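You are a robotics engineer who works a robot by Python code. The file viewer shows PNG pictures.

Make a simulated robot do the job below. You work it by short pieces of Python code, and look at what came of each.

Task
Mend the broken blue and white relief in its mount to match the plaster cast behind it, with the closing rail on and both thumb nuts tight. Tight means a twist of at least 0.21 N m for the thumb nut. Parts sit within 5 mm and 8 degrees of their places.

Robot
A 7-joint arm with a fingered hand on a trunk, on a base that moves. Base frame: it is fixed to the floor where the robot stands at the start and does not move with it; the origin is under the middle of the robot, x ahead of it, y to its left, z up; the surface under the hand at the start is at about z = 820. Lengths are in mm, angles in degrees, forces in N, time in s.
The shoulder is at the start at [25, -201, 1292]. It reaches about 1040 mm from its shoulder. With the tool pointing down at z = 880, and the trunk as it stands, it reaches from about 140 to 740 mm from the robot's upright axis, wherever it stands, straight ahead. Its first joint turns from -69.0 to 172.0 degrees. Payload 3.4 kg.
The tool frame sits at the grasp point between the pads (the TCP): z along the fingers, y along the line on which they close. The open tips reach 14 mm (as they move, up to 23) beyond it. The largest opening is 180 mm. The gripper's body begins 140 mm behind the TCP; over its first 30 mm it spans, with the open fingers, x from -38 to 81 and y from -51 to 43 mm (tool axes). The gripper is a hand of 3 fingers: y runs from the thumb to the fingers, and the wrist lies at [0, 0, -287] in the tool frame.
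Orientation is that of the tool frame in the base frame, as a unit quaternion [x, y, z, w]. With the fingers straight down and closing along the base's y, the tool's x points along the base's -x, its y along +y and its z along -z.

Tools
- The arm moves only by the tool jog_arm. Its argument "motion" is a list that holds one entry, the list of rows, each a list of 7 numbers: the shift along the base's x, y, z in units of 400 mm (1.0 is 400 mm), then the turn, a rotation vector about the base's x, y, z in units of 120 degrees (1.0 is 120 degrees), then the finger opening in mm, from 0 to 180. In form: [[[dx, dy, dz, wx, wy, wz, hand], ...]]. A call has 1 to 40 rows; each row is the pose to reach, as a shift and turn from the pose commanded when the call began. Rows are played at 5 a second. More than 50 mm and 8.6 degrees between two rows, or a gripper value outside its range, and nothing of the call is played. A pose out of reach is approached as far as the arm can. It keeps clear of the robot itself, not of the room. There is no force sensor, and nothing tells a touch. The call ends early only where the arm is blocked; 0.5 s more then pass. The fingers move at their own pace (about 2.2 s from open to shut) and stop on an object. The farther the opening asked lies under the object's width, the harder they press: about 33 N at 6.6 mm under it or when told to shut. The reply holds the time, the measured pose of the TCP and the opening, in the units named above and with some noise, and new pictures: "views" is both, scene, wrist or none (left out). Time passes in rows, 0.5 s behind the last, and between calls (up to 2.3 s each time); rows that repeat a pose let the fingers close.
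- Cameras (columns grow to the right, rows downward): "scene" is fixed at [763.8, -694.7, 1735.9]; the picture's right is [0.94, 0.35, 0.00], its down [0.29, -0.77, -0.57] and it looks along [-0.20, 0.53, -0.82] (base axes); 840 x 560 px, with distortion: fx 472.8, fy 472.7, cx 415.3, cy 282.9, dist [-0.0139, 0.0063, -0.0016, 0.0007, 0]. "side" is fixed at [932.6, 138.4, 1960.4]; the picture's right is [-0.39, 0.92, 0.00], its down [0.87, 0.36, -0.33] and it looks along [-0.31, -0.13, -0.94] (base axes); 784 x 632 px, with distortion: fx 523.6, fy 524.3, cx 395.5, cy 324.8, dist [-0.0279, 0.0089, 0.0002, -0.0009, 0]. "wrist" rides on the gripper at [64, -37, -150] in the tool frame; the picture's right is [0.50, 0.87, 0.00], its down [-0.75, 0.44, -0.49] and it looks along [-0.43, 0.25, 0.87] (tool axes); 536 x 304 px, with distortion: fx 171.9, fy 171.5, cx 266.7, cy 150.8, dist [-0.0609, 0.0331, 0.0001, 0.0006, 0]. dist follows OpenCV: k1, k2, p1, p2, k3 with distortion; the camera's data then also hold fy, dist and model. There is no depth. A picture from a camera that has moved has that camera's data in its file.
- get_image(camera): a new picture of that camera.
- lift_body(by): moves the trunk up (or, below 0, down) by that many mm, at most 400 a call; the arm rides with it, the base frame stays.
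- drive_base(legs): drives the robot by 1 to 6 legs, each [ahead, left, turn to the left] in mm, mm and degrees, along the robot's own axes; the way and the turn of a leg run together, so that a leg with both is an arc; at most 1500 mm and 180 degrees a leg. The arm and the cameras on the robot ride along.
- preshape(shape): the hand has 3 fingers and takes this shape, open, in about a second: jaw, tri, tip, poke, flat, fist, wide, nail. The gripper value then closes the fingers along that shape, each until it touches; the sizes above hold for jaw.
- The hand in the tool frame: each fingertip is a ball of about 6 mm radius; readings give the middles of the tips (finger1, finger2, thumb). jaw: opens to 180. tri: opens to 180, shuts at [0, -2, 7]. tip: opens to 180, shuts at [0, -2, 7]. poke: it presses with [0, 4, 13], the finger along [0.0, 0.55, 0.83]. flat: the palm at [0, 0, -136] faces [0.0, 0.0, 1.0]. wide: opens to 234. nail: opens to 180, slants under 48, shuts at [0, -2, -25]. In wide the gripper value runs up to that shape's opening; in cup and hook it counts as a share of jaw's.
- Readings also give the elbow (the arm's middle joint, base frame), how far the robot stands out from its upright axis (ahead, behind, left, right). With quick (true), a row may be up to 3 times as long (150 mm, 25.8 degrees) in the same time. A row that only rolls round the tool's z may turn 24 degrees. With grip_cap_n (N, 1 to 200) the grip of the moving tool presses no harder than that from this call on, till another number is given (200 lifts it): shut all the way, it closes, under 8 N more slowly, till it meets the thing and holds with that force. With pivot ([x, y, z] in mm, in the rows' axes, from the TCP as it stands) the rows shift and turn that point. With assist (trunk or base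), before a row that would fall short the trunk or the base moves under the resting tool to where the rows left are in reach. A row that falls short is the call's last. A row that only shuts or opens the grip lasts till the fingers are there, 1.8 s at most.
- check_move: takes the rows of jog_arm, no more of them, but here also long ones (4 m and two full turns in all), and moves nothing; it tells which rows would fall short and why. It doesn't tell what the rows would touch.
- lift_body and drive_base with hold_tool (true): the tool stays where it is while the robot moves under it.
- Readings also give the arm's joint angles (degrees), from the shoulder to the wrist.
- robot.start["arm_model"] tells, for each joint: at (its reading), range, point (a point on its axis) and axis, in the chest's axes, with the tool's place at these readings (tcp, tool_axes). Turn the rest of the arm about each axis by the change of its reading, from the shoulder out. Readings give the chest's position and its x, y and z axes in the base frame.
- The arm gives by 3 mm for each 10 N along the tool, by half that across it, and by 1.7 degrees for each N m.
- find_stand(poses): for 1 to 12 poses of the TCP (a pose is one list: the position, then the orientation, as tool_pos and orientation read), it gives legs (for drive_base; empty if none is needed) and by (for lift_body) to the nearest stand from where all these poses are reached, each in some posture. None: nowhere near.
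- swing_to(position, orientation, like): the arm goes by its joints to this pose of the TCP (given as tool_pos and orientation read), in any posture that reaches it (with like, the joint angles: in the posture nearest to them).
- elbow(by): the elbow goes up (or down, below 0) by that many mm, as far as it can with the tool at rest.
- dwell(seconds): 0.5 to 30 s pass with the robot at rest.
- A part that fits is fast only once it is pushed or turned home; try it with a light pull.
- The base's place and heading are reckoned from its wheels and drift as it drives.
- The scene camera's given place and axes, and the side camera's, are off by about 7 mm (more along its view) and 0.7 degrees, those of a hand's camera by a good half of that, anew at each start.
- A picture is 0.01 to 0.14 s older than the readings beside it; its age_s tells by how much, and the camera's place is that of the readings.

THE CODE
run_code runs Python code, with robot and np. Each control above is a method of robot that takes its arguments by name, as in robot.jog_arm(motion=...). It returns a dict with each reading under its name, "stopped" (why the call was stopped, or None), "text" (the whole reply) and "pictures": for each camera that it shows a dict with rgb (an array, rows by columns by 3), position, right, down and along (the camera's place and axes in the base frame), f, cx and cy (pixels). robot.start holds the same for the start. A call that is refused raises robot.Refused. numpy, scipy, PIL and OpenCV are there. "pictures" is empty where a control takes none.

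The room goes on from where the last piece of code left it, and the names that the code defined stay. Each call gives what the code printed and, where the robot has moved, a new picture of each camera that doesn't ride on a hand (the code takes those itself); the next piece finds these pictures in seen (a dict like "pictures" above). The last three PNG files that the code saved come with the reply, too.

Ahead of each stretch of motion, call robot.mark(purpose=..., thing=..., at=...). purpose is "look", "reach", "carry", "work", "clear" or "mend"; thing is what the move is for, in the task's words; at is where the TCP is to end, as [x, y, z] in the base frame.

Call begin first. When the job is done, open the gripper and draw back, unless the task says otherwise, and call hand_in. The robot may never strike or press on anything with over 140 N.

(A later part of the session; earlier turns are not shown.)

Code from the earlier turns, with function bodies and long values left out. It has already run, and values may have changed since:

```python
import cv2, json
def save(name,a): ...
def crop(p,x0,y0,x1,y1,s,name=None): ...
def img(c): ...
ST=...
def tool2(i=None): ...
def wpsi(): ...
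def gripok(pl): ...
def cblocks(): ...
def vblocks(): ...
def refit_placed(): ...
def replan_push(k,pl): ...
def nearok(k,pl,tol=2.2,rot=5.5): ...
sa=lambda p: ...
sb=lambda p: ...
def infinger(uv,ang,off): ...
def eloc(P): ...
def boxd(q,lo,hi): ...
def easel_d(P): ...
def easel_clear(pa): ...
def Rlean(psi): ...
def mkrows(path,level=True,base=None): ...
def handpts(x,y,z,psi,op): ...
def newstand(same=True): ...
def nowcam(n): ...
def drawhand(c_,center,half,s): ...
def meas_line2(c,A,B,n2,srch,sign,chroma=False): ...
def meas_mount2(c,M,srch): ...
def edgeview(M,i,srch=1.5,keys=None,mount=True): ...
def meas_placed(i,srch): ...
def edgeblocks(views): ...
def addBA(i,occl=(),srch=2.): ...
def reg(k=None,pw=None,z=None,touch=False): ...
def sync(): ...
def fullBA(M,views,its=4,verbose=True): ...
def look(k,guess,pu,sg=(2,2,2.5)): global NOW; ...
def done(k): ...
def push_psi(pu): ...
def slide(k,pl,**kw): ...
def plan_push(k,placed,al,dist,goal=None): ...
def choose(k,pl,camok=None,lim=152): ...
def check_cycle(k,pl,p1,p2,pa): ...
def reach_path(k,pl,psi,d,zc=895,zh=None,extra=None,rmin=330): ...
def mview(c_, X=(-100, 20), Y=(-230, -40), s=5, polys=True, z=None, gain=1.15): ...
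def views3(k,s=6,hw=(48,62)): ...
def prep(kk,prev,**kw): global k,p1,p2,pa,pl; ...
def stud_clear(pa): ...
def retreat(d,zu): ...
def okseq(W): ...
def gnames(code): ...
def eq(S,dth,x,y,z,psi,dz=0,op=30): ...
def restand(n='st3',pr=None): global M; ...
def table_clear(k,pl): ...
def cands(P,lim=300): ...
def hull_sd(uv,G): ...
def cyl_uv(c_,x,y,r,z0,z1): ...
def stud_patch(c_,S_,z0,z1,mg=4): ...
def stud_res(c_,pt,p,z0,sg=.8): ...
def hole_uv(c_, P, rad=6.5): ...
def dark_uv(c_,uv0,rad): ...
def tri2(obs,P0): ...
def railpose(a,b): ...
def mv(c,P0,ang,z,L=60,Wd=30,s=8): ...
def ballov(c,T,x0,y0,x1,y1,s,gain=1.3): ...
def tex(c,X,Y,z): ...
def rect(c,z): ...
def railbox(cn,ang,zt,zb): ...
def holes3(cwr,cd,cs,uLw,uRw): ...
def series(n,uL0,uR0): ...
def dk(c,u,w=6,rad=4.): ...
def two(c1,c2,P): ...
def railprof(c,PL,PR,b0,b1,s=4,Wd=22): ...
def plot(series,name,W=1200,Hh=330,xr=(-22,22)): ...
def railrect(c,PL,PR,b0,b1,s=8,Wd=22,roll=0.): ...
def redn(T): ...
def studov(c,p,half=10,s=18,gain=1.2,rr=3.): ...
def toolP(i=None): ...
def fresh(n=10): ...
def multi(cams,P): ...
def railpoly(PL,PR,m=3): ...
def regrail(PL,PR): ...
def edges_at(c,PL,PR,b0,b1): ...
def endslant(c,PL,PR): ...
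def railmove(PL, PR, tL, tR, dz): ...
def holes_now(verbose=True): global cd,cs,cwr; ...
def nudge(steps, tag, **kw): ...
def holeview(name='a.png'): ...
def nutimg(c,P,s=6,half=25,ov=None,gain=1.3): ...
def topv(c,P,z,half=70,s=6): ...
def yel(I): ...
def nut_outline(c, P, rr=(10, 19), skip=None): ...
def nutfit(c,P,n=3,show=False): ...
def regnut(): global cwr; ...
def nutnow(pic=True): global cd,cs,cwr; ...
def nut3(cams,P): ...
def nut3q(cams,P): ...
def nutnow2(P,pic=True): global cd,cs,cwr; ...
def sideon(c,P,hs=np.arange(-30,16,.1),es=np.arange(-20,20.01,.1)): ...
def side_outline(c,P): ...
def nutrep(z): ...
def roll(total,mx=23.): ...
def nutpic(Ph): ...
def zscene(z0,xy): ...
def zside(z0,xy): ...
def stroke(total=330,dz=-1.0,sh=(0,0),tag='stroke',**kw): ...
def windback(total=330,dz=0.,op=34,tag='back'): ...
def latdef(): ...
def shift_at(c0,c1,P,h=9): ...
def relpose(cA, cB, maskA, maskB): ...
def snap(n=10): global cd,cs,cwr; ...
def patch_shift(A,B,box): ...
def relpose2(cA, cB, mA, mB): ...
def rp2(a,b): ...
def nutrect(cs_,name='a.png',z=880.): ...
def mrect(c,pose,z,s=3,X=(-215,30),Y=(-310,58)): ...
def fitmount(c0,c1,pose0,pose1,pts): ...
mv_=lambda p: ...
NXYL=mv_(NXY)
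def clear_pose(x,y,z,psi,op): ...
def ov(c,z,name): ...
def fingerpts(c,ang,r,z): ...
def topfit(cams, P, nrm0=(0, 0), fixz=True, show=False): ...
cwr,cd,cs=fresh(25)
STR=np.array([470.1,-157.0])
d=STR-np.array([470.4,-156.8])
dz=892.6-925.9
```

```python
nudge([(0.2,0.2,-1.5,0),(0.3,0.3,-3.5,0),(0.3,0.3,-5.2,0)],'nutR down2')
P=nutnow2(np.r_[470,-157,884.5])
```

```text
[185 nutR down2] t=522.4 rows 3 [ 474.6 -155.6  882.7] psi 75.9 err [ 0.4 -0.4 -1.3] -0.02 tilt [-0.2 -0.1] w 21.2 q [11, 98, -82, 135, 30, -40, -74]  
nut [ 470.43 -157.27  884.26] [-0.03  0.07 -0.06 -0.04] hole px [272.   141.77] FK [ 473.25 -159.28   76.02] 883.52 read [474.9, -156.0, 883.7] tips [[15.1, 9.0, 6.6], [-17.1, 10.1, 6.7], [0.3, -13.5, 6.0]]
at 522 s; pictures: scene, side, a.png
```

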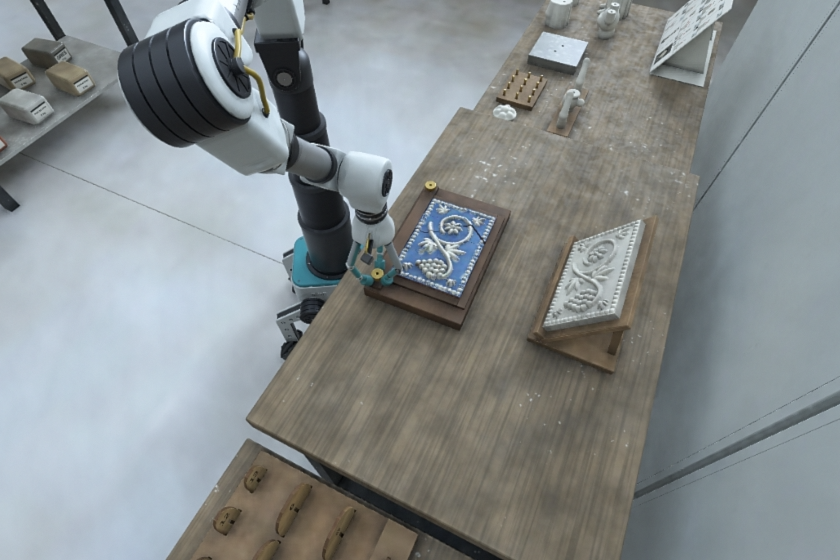

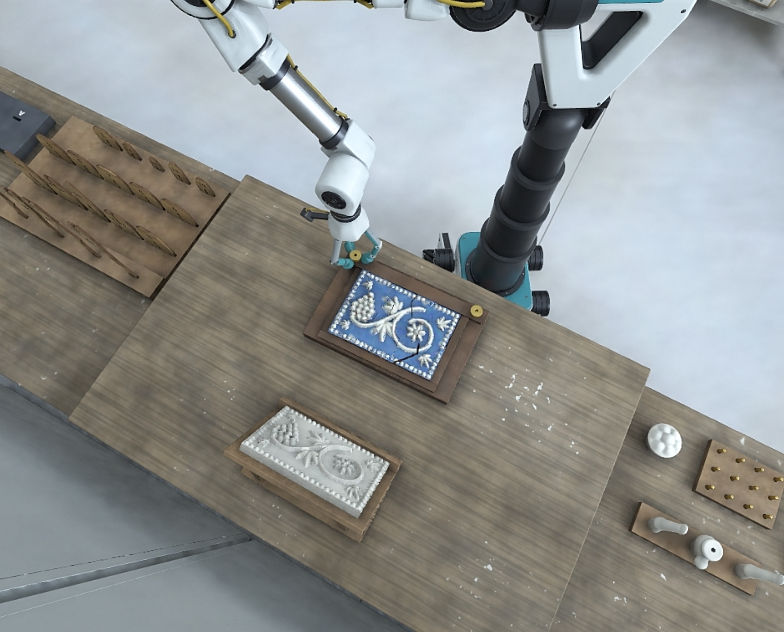

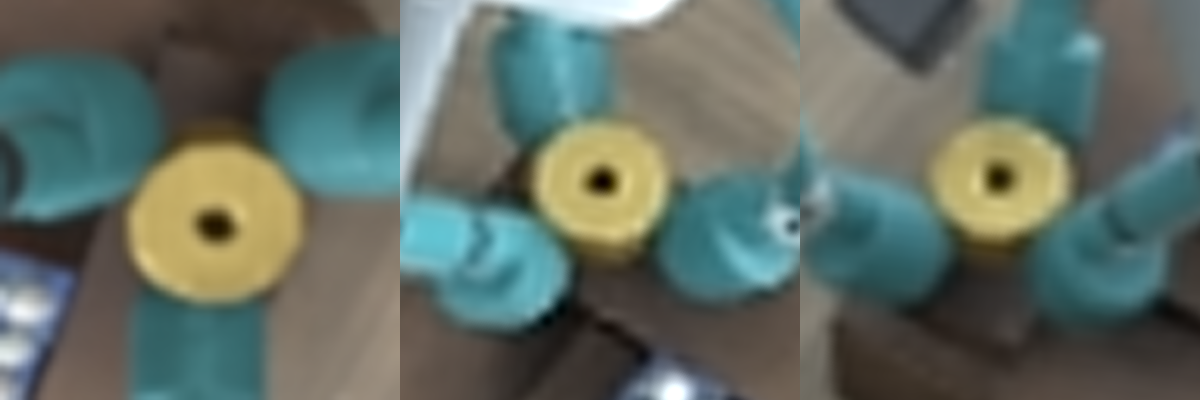

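```python
ZNOW=884.2; NXY=np.array([470.2,-157.1])
print(nutfit(cwr,hole_uv(cwr,np.r_[NXY,ZNOW],5.5)[1]))
robot.mark(purpose="work",thing="right thumb nut",at=[471,-153,885])
st=[(0,0,0,0,40),(-1.6,1.2,1.0,6,40),(-3.2,2.4,1.8,14,40)]+[(-3.2,2.4,1.8,a,40) for a in (34,57,76,86,89)]
nudge(st,'centre+back',grip_cap_n=12)
sA=snap(); Ph=hole_uv(cwr,np.r_[NXY,ZNOW],5.5)[1]; print(Ph,tool2(),wpsi()); nutpic(np.r_[NXY,ZNOW])
```

```text
(array([ 470.21387591, -157.09366069,  884.2       ]), np.float64(13.70973210112094), np.float64(3.0169121874932645), np.float64(0.10172522920760724), np.float64(0.15871935392660852), np.int64(52))
[186 centre+back] t=525.4 rows 8 [ 472.1 -151.6  885.4] psi 165.0 err [0.9 1.2 0.1] 0.14 tilt [-0.1 -0.2] w 40.4 q [0, 100, -73, 136, 28, -40, -160]  
   j7 -159.7 q [0.3, 99.5, -72.8, 135.8, 28.1, -39.8] px [269.23 138.4 ] ph 7.2 amp 0.13 tips [[22.3, 14.2, 6.6], [-22.1, 13.5, 6.8], [0.0, -25.9, 7.4]] lat [ 1.1 -0.6  0. ] chest [137.6, 156.3, 1433.1]
[ 470.12386255 -156.17237248  884.2       ] (array([ 470.46788438, -156.26682181,  165.16733276]), np.float64(885.3840684127135)) 165.16733276086728
at 525 s; pictures: scene, side, a.png
```

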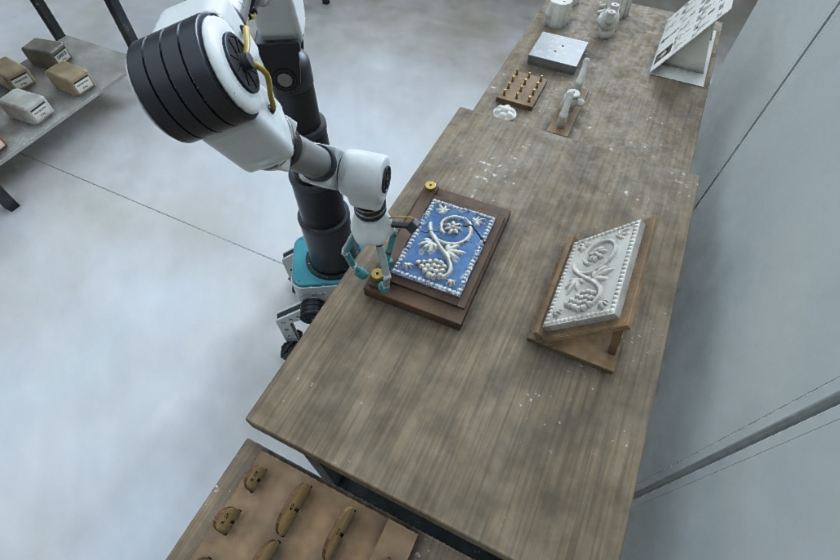

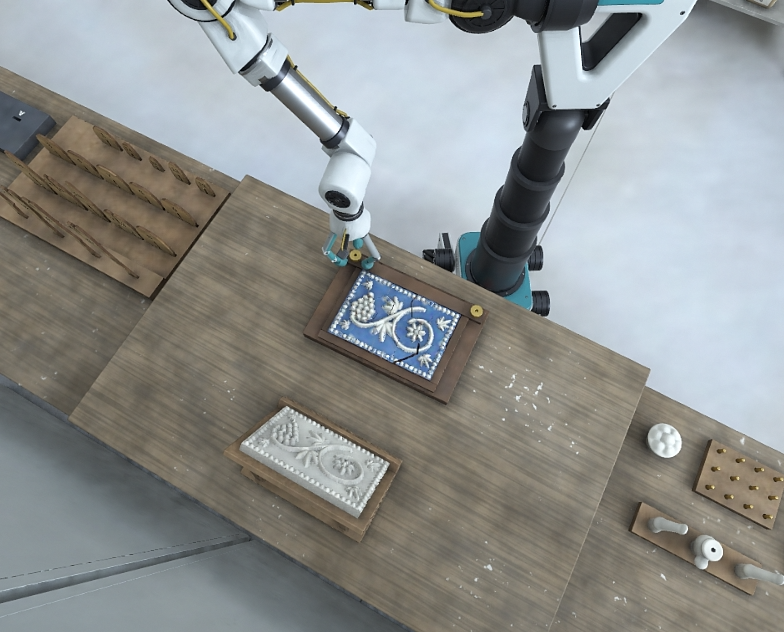

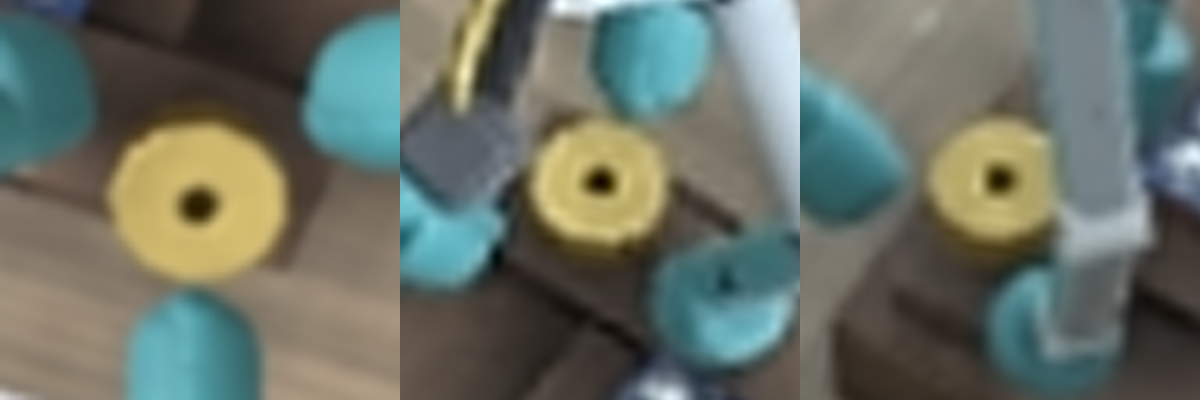

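```python
z0s=(zscene(884.2,NXY),zside(884.2,NXY)); print(z0s)
st=[(-0.3,0,0,0,14)]+[(-0.3,0,-min(1.5,a/30)-0.9*a/330,-a,14) for a in roll(330)]
nudge(st,'stroke1',grip_cap_n=12)
ZNOW=883.4; s1=snap(); print(zscene(ZNOW,NXY),zside(ZNOW,NXY),tool2()); nutpic(np.r_[NXY,ZNOW])
```

```text
(np.float64(883.3529543065214), np.float64(884.1787887434016))
[187 stroke1] t=530.3 rows 18 [ 472.2 -153.4  882.3] psi -165.0 err [ 0.8 -1.1 -0.7] 0.02 tilt [ 0.1 -0.1] w 26.2 q [33, 98, -103, 135, 30, -43, 165]  
   j7 164.9 q [32.7, 97.6, -102.6, 135.3, 30.1, -43.1] px [268.75 139.48] ph 6.6 amp 0.13 tips [[13.1, 9.0, 6.4], [-15.6, 8.6, 5.7], [0.1, -17.9, 6.2]] lat [1.2 0.4 0.1] chest [138.9, 156.1, 1439.0]
882.2095409604318 883.0491479674104 (array([ 470.75377375, -157.04174277, -164.81351331]), np.float64(882.5228283643088))
at 530 s; pictures: scene, side, a.png
```

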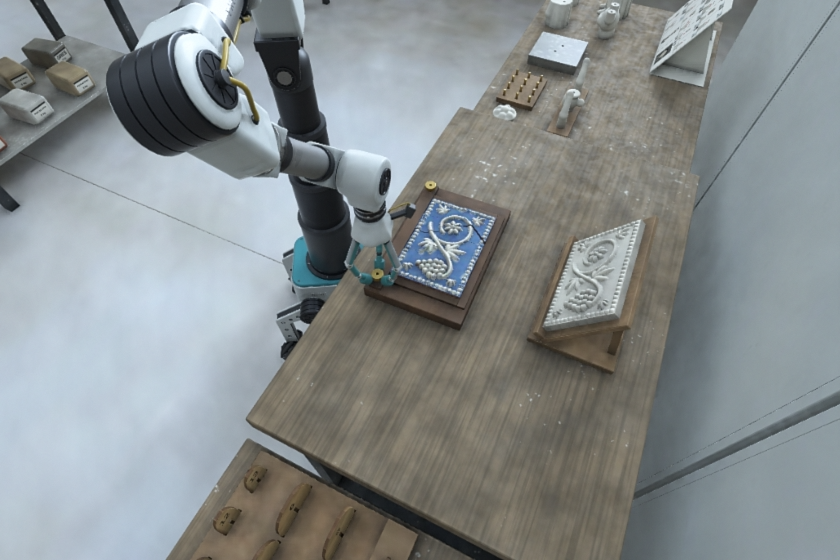

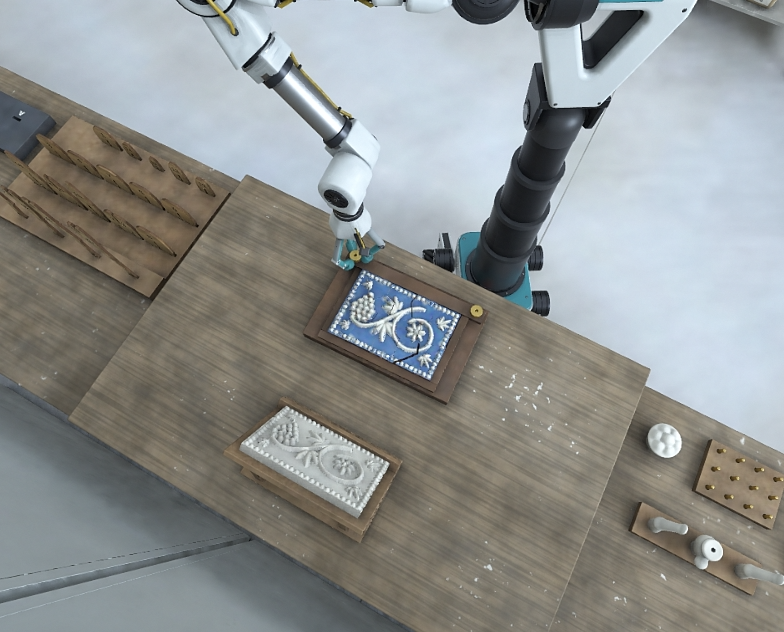

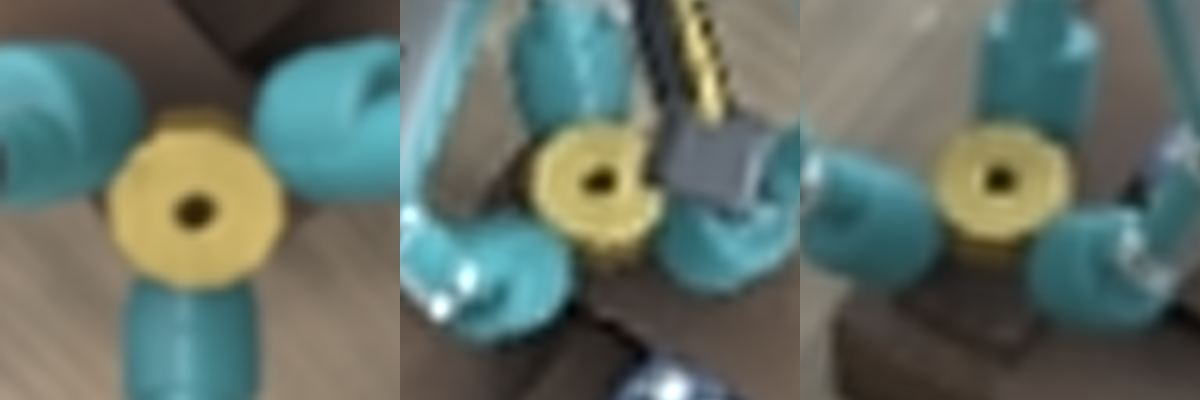

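```python
def cycle(total=330,up=0.6,dz=-0.9,sh=(0,0),op=37,back=330,tag='cycle',**kw):
    st=[(0,0,0,0,op)]+[(sh[0]*min(1,a/60),sh[1]*min(1,a/60),up*min(1,a/60),a,op) for a in roll(back)]
    st+=[(*sh,up,back,14)]+[(*sh,up+dz*a/total,back-a,14) for a in roll(total)]
    return nudge(st,tag,**kw)
cycle(up=0.9,sh=(-0.6,0.3),tag='stroke2')
ZNOW=882.4; s2=snap(); print(zscene(ZNOW,NXY),zside(ZNOW,NXY),tool2()); nutpic(np.r_[NXY,ZNOW])
```

```text
[188 stroke2] t=539.6 rows 36 [ 469.4 -153.   882.7] psi -164.8 err [-1.9 -0.2  0.2] 0.17 tilt [-0.   0.1] w 27.7 q [31, 99, -100, 137, 31, -43, 164]  
   j7 164.3 q [30.7, 98.8, -100.2, 136.6, 30.9, -43.1] px [269.94 138.07] ph 9.3 amp 0.11 tips [[15.1, 7.8, 6.0], [-14.6, 9.5, 6.2], [0.1, -17.9, 6.2]] lat [-0.8 -0.9  0.1] chest [137.5, 155.0, 1430.0]
881.7027443382375 882.3276016085115 (array([ 469.43218918, -156.83673342, -164.64649663]), np.float64(882.6073253413072))
at 540 s; pictures: scene, side, a.png
```

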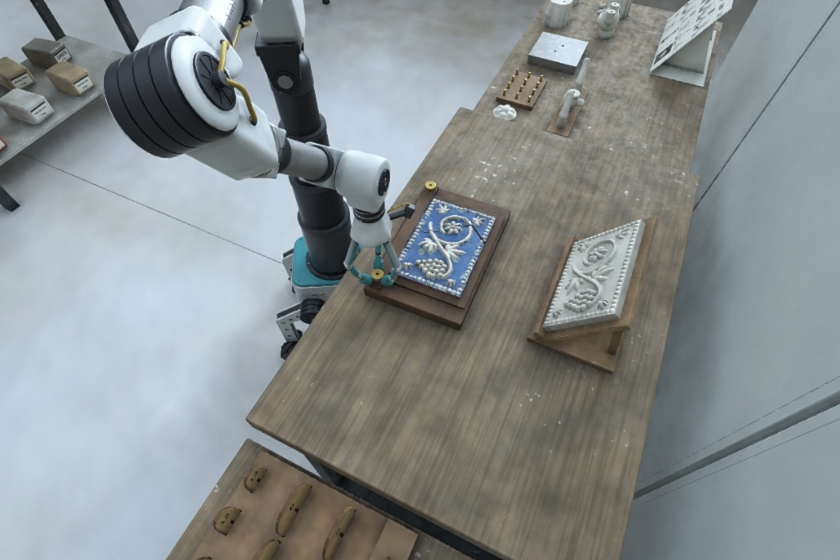

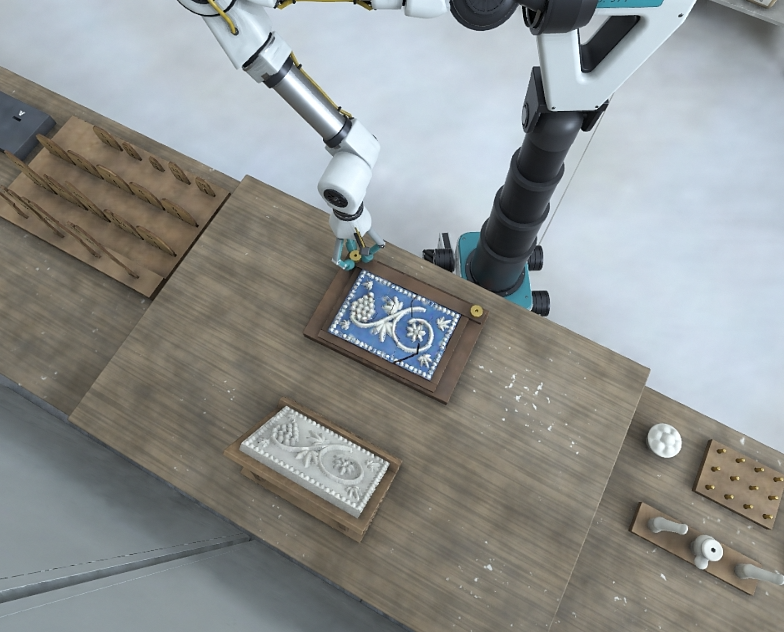

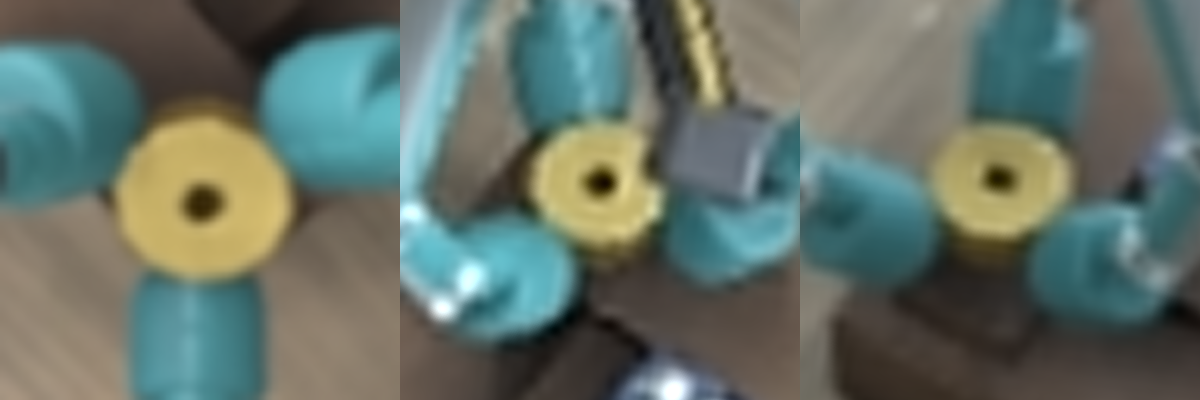

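```python
cycle(up=0.0,sh=(0.4,0.0),tag='stroke3')
ZNOW=881.5; s3=snap(); print(zscene(ZNOW,NXY),zside(ZNOW,NXY),tool2()); nutpic(np.r_[NXY,ZNOW])
```

```text
[189 stroke3] t=549.1 rows 36 [ 470.3 -152.7  881.2] psi -165.2 err [-0.7  0.1 -0.5] -0.38 tilt [-0.1 -0.3] w 26.3 q [26, 99, -96, 137, 31, -43, 165]  
   j7 165.2 q [26.3, 98.7, -96.0, 136.6, 30.9, -43.2] px [269.03 138.14] ph 10.3 amp 0.14 tips [[14.2, 8.3, 6.5], [-14.4, 8.8, 7.4], [0.1, -17.9, 6.2]] lat [ 0.1 -0.4  0.1] chest [139.2, 154.9, 1428.3]
880.5781076030158 881.04421953055 (array([ 469.57918676, -156.79469453, -165.03020966]), np.float64(881.529331614226))
at 549 s; pictures: scene, side, a.png
```

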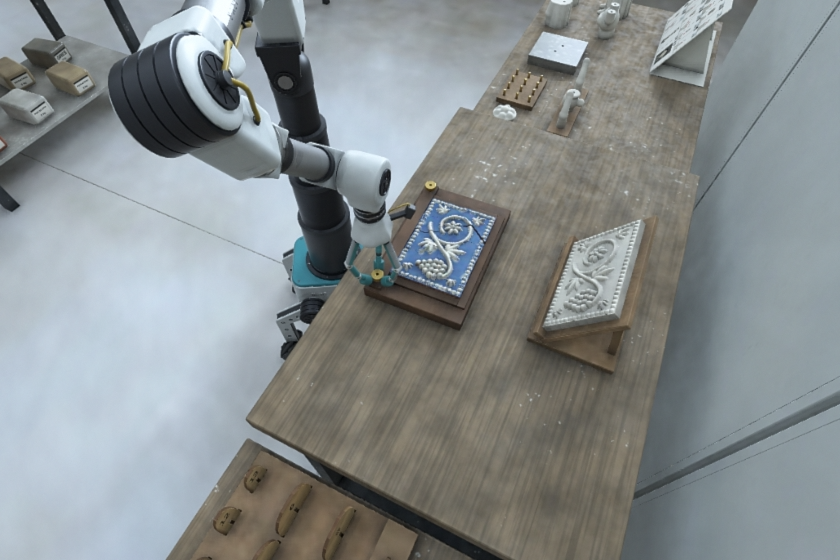

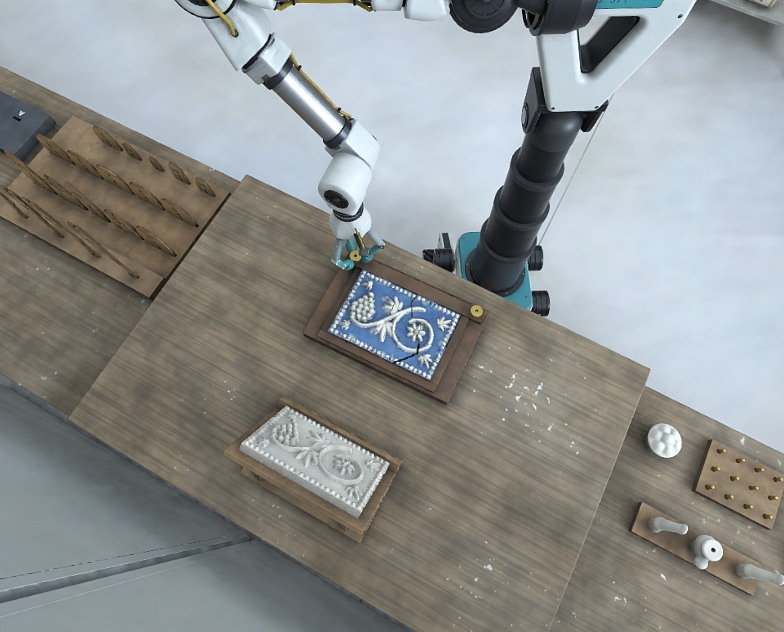

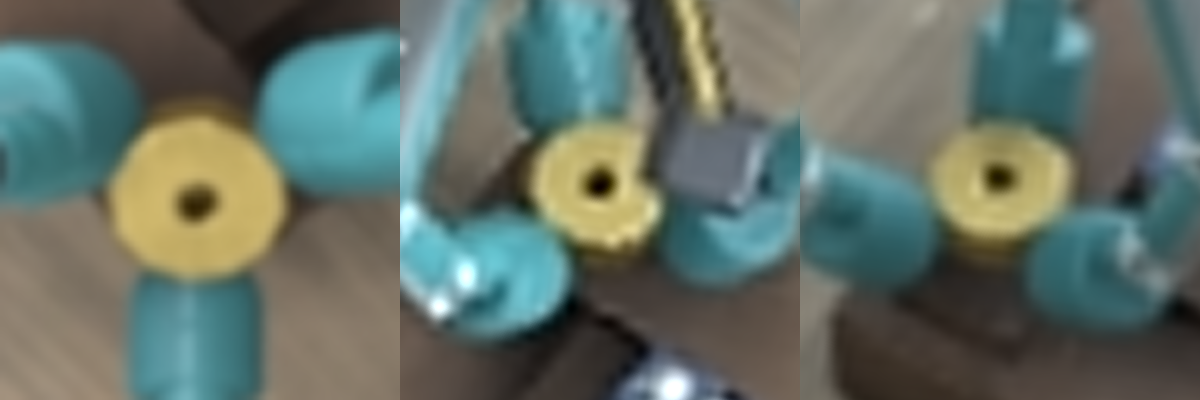

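```python
cycle(up=0.1,sh=(0.3,-0.1),op=36,tag='stroke4')
ZNOW=880.5; s4=snap(); print(zscene(ZNOW,NXY),zside(ZNOW,NXY),tool2()); nutpic(np.r_[NXY,ZNOW])
```

```text
[190 stroke4] t=558.4 rows 36 [ 470.9 -151.7  880.4] psi -164.8 err [-0.1  1.2 -0.4] 0.38 tilt [-0.   0.2] w 26.5 q [27, 99, -96, 137, 31, -43, 165]  
   j7 164.6 q [26.9, 99.0, -96.4, 136.7, 31.1, -42.7] px [268.88 139.14] ph 10.8 amp 0.14 tips [[13.8, 7.2, 6.1], [-15.0, 9.0, 6.6], [0.0, -16.4, 6.2]] lat [-0.7 -0.3  0. ] chest [137.7, 155.6, 1425.6]
879.4486519196726 880.2476378398023 (array([ 469.83936047, -156.43475541, -164.65342465]), np.float64(880.5902702661864))
at 558 s; pictures: scene, side, a.png
```

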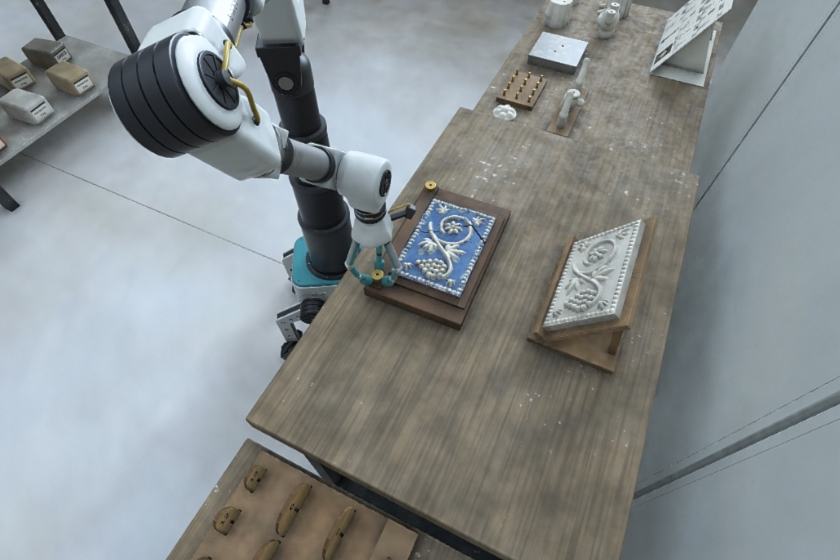

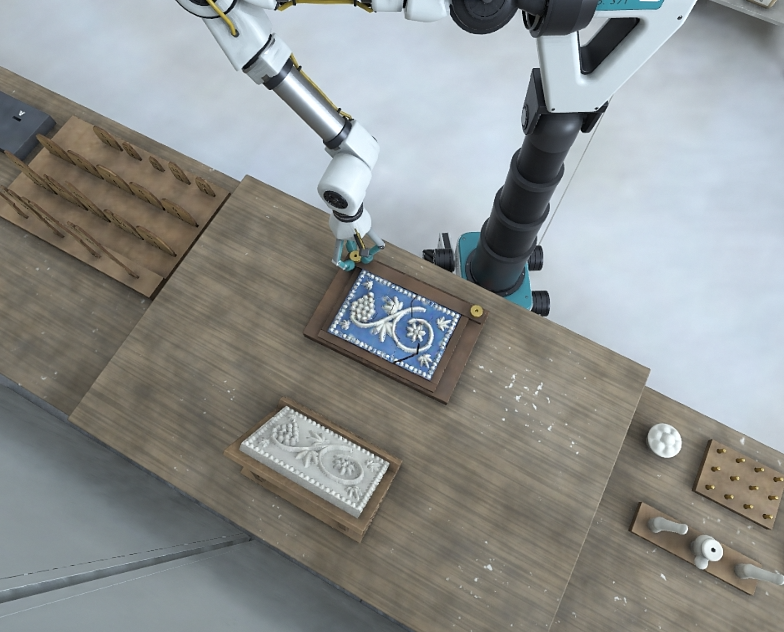

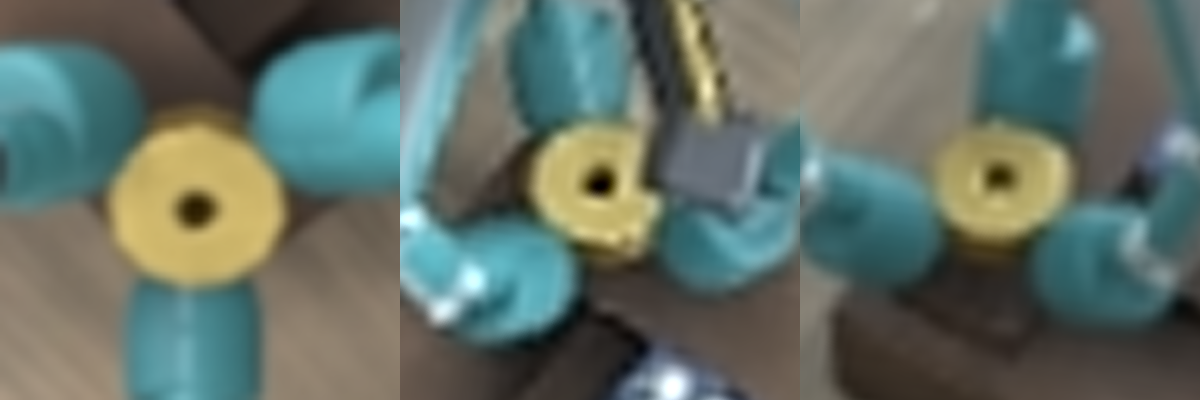

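```python
sh=(0.2,-0.4); op=36; back_=330; total=245
rb=roll(back_)
st=[(0,0,0,0,op)]+[(sh[0]*min(1,a/60),sh[1]*min(1,a/60),0.3*min(1,a/60)-2.0*max(0,(a-284)/46),a,op) for a in rb]
st+=[(*sh,-1.7,back_,14)]+[(*sh,-1.7-0.5*a/total,back_-a,14) for a in roll(total)]
cd4=dict(cd); cs4=dict(cs)
nudge(st,'stroke5')
ZNOW=879.8; s5=snap(); print(zscene(ZNOW,NXY),zside(ZNOW,NXY),tool2()); nutpic(np.r_[NXY,ZNOW])
```

```text
[191 stroke5] t=567.1 rows 32 [ 470.7 -151.4  878.1] psi -79.6 err [-0.5  1.4 -0.2] 0.15 tilt [0.1 0.4] w 26.1 q [18, 98, -90, 135, 29, -41, 82]  
   j7 81.9 q [18.2, 98.1, -89.5, 135.3, 28.9, -40.9] px [268.62 139.92] ph 4.2 amp 0.12 tips [[15.1, 4.0, 6.4], [-12.2, 10.6, 6.6], [-0.3, -16.9, 6.3]] lat [-4.1 -3.1 -0.3] chest [137.8, 155.8, 1431.6]
878.4337452503312 880.214855932446 (array([ 469.77593313, -156.14689953,  -79.50801948]), np.float64(878.272870231391))
at 567 s; pictures: scene, side, a.png
```

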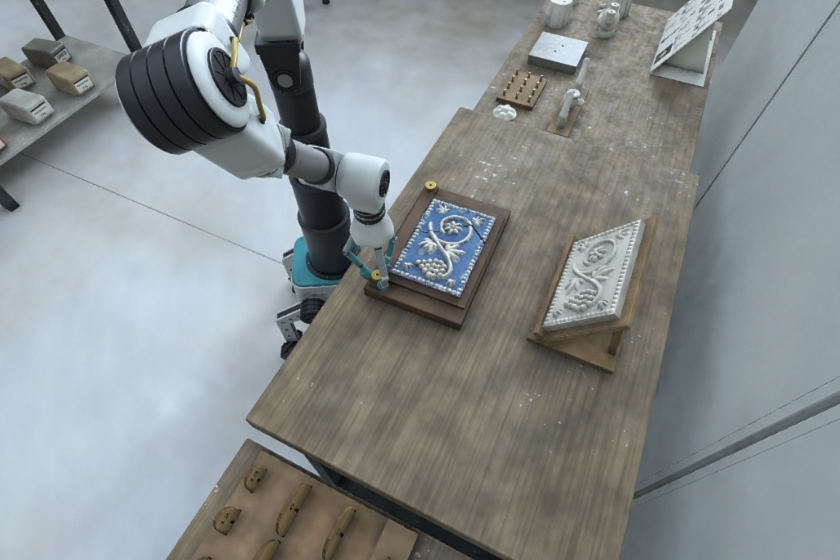

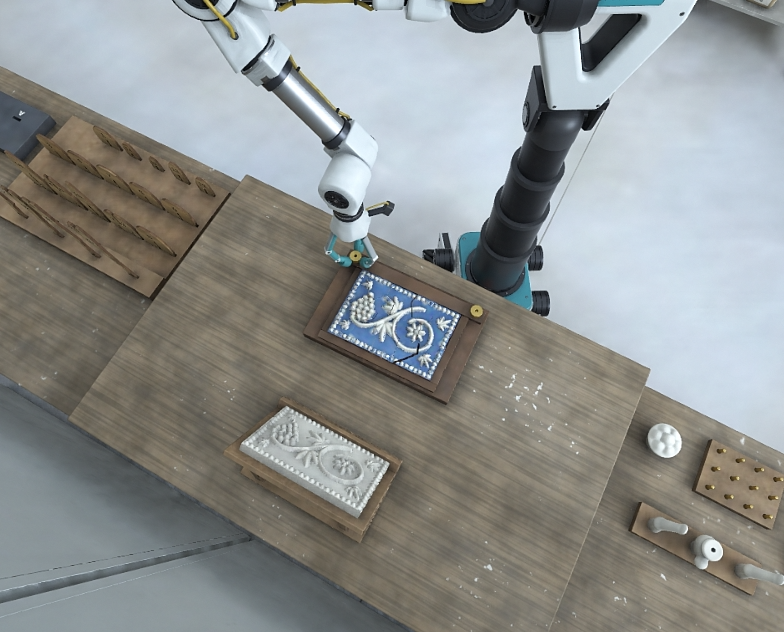

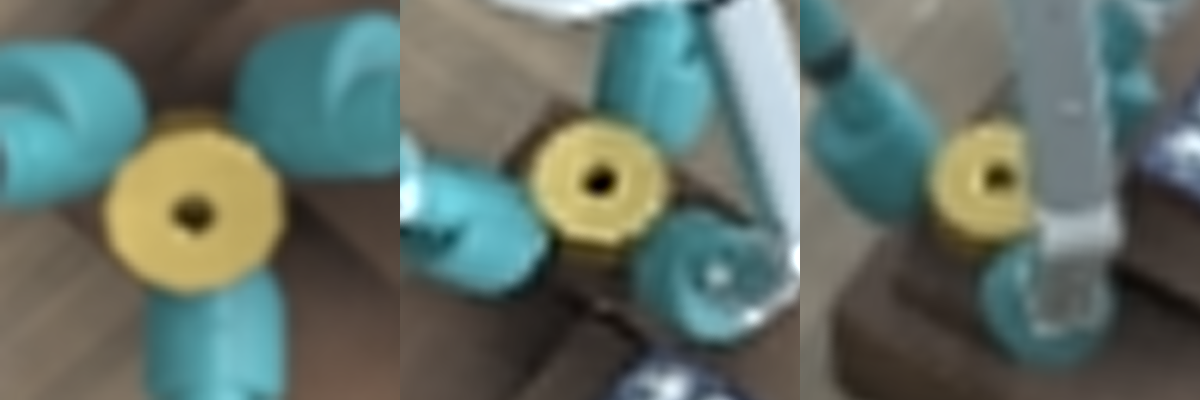

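```python
PTS=[np.r_[NXYL,880.],np.r_[640,-110,868.],np.r_[650,105,868.],np.r_[570,0,870.]]
print([shift_at(cd4,cd,p) for p in PTS])
cd5=dict(cd); cs5=dict(cs)
sh=(0.3,-0.6)
st=[(*sh,0,0,10),(*sh,0,0,10)][:1]+[(*sh,0,-a,10) for a in (12,35,58,78,88)]+[(*sh,0,-88,44)]
nudge(st,'tighten R',grip_cap_n=29)
s6=snap(); print(zscene(ZNOW,NXY),zside(ZNOW,NXY),tool2()); print([shift_at(cd5,cd,p) for p in PTS]); nutpic(np.r_[NXY,ZNOW])
```

```text
[(array([ 0.05, -0.  ]), 0.997), (array([0.01, 0.02]), 0.993), (array([-0.01, -0.12]), 0.997), (array([ 0.  , -0.03]), 0.996)]
[192 tighten R] t=569.4 rows 7 [ 471.7 -154.5  878.2] psi -167.9 err [ 0.5 -1.8 -0.1] -0.25 tilt [-0.1 -0.4] w 45.3 q [29, 98, -99, 136, 31, -43, 168]  
   j7 167.7 q [29.3, 98.1, -98.9, 135.9, 30.9, -43.4] px [267.92 138.99] ph 5.0 amp 0.14 tips [[23.6, 12.2, 7.4], [-22.4, 14.7, 7.7], [0.2, -28.9, 7.1]] lat [-1.2 -1.5  0.2] chest [138.0, 154.8, 1430.0]
878.7560408914705 879.9283960325747 (array([ 470.32400486, -157.61307395, -167.75654967]), np.float64(878.237808782413))
[(array([-0.07,  0.03]), 0.997), (array([ 0.11, -0.1 ]), 0.99), (array([0.03, 0.08]), 0.992), (array([ 0.17, -0.09]), 0.994)]
at 569 s; pictures: scene, side, a.png
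```

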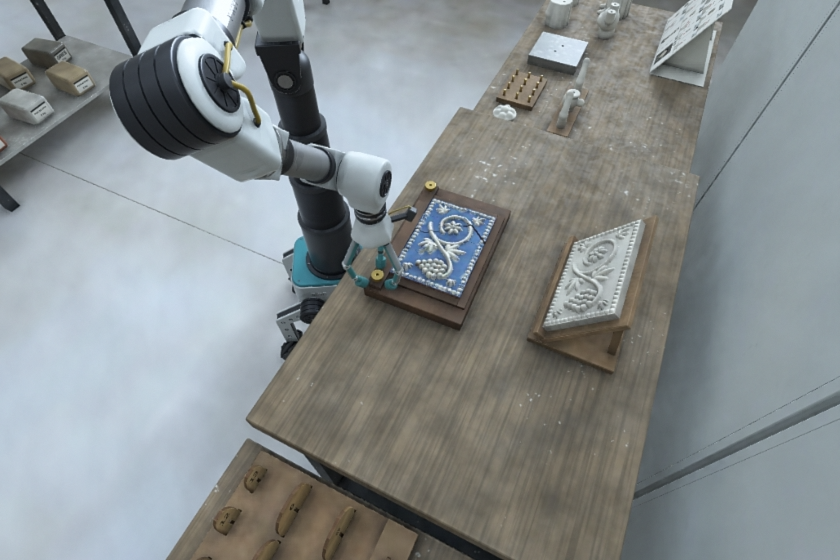

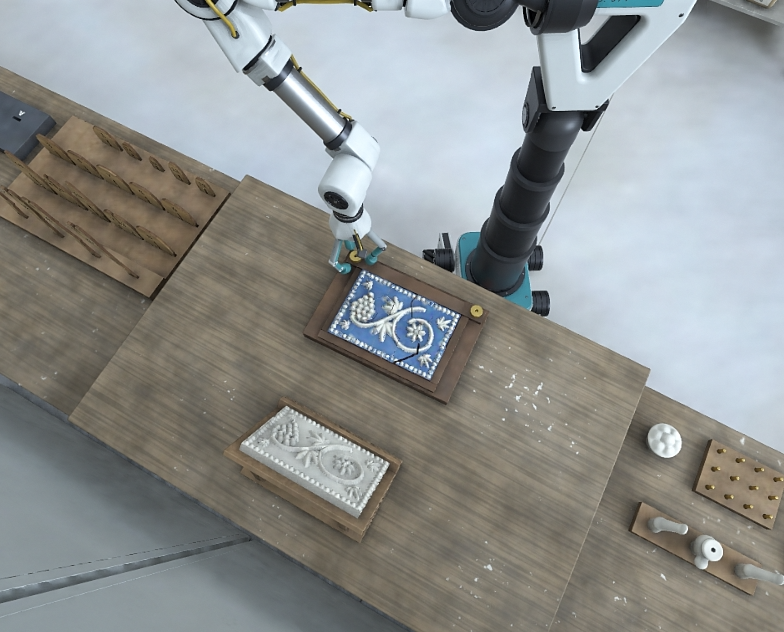

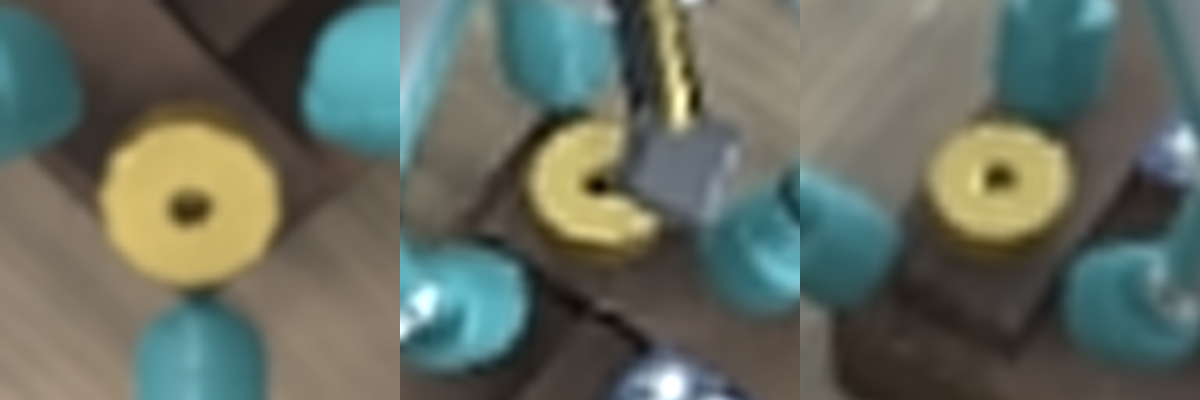

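```python
cd6=dict(cd); sh=(-0.3,0.6)
st=[(0,0,2.5,0,38),(*sh,2.5,7,38)]+[(*sh,z,a,38) for a,z in ((25,2.5),(48,2.5),(68,2.0),(76,0.0))]+[(*sh,0,76,10)]
st+=[(*sh,0,76-a,10) for a in (12,35,58,74)]
nudge(st,'proof R',grip_cap_n=33)
s7=snap(); print(zscene(ZNOW,NXY),zside(ZNOW,NXY),tool2()); print([shift_at(cd6,cd,p) for p in PTS]); nutpic(np.r_[NXY,ZNOW])
```

```text
[193 proof R] t=573.2 rows 11 [ 472.  -157.2  887.5] psi -166.0 err [ 0.8 -4.2  9.3] -0.1 tilt [ 0.7 -0.7] w 0.0 q [28, 99, -97, 137, 31, -44, 166]  
   j7 165.8 q [27.8, 99.1, -97.2, 136.9, 30.9, -43.5] px [275.03 139.26] ph 0.0 amp 0.00 tips [[-11.8, -18.9, -6.2], [29.2, 0.2, -8.6], [-0.3, 16.6, -6.5]] lat [-10.5 -14.8  -0.3] chest [138.3, 155.2, 1424.6]
878.0119972610098 863.4436898199504 (array([ 470.87258813, -161.20881354, -165.8577798 ]), np.float64(887.5229045216487))
Traceback (most recent call last):
  File "code259", line 5, in <module>
    s7=snap(); print(zscene(ZNOW,NXY),zside(ZNOW,NXY),tool2()); print([shift_at(cd6,cd,p) for p in PTS]); nutpic(np.r_[NXY,ZNOW])
                                                                       ~~~~~~~~^^^^^^^^^^
  File "code225", line 4, in shift_at
    Wm=np.float32([[1,0,u[0]-h],[0,1,u[1]-h]]); cc,Wm=cv2.findTransformECC(Tm,B,Wm,cv2.MOTION_TRANSLATION,(3,50,1e-5),None,1); u1=Wm[:,2]+h
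                                                      ~~~~~~~~~~~~~~~~~~~~^^^^^^^^^^^^^^^^^^^^^^^^^^^^^^^^^^^^^^^^^^^^^^^^^^^
cv2.error: OpenCV(4.12.0) /io/opencv/modules/video/src/ecc.cpp:589: error: (-7:Iterations do not converge) The algorithm stopped before its convergence. The correlation is going to be minimized. Images may be uncorrelated or non-overlapped in function 'findTransformECC'
at 574 s; pictures: scene, side
```

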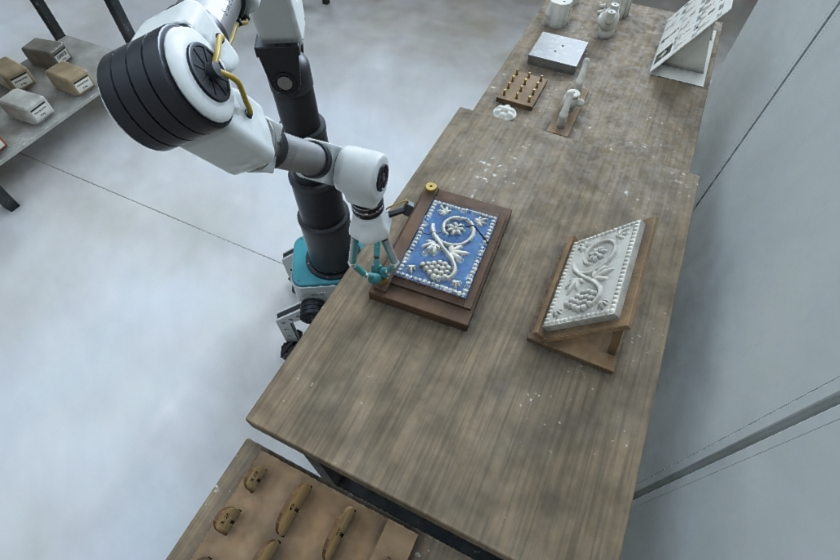

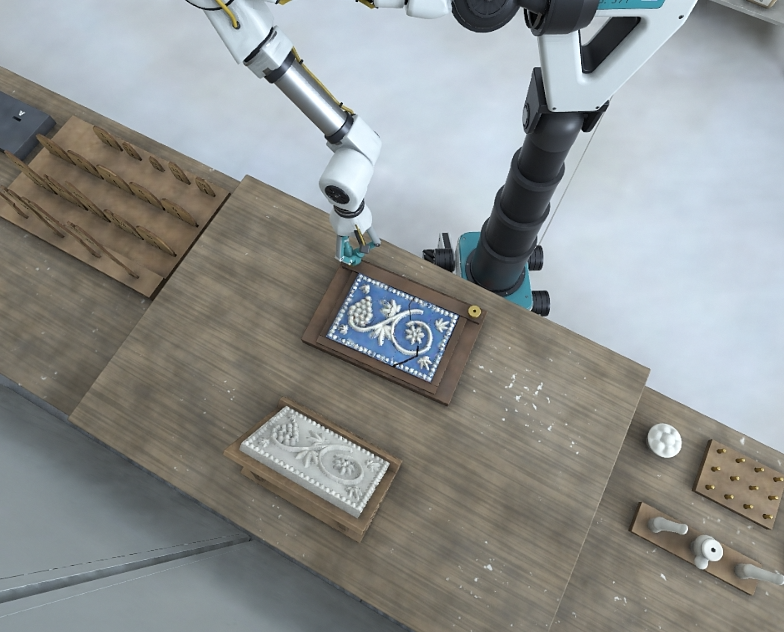

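```python
print(ST['r']['text'])
cwr,cd,cs=fresh(10)
save('a.png',np.hstack([crop(cwr,170,40,370,240,3)*1.2,nutimg(cd,np.r_[NXY,880],s=4,half=75,gain=1.2),nutimg(cs,np.r_[NXY,880],s=4,half=75,gain=1.2)]))
save('b.png',cv2.resize(np.float32(img(cwr)),None,fx=2.5,fy=2.5,interpolation=cv2.INTER_CUBIC))
```

```text
time_s: 573.2
tool_pos: [471.8, -155.7, 879.9]
orientation: [0.993, 0.122, 0.0, 0.003]
width: 0.0
shape: jaw
fingertips: [[-11.8, -18.9, -6.2], [29.2, 0.2, -8.6], [-0.3, 16.6, -6.5]]
joint angles: [27.8, 99.1, -97.2, 136.9, 30.9, -43.5, 165.8]
elbow: [384.5, -366.2, 1448.5]
joints allow a turn about the tool's z of: [10.0, -360.0]
trunk travel left (down, up): [-536.0, 7.0]
robot x, y, heading: [134.5, 166.1, 24.7]
stands out: [291.0, 283.0, 262.0, 668.0]
chest position: [138.3, 155.2, 1424.6]
chest axes: [[0.9072, 0.4206, -0.0002], [-0.4206, 0.9072, 0.0059], [0.0026, -0.0052, 1.0]]
at 574 s; pictures: a.png, b.png
```

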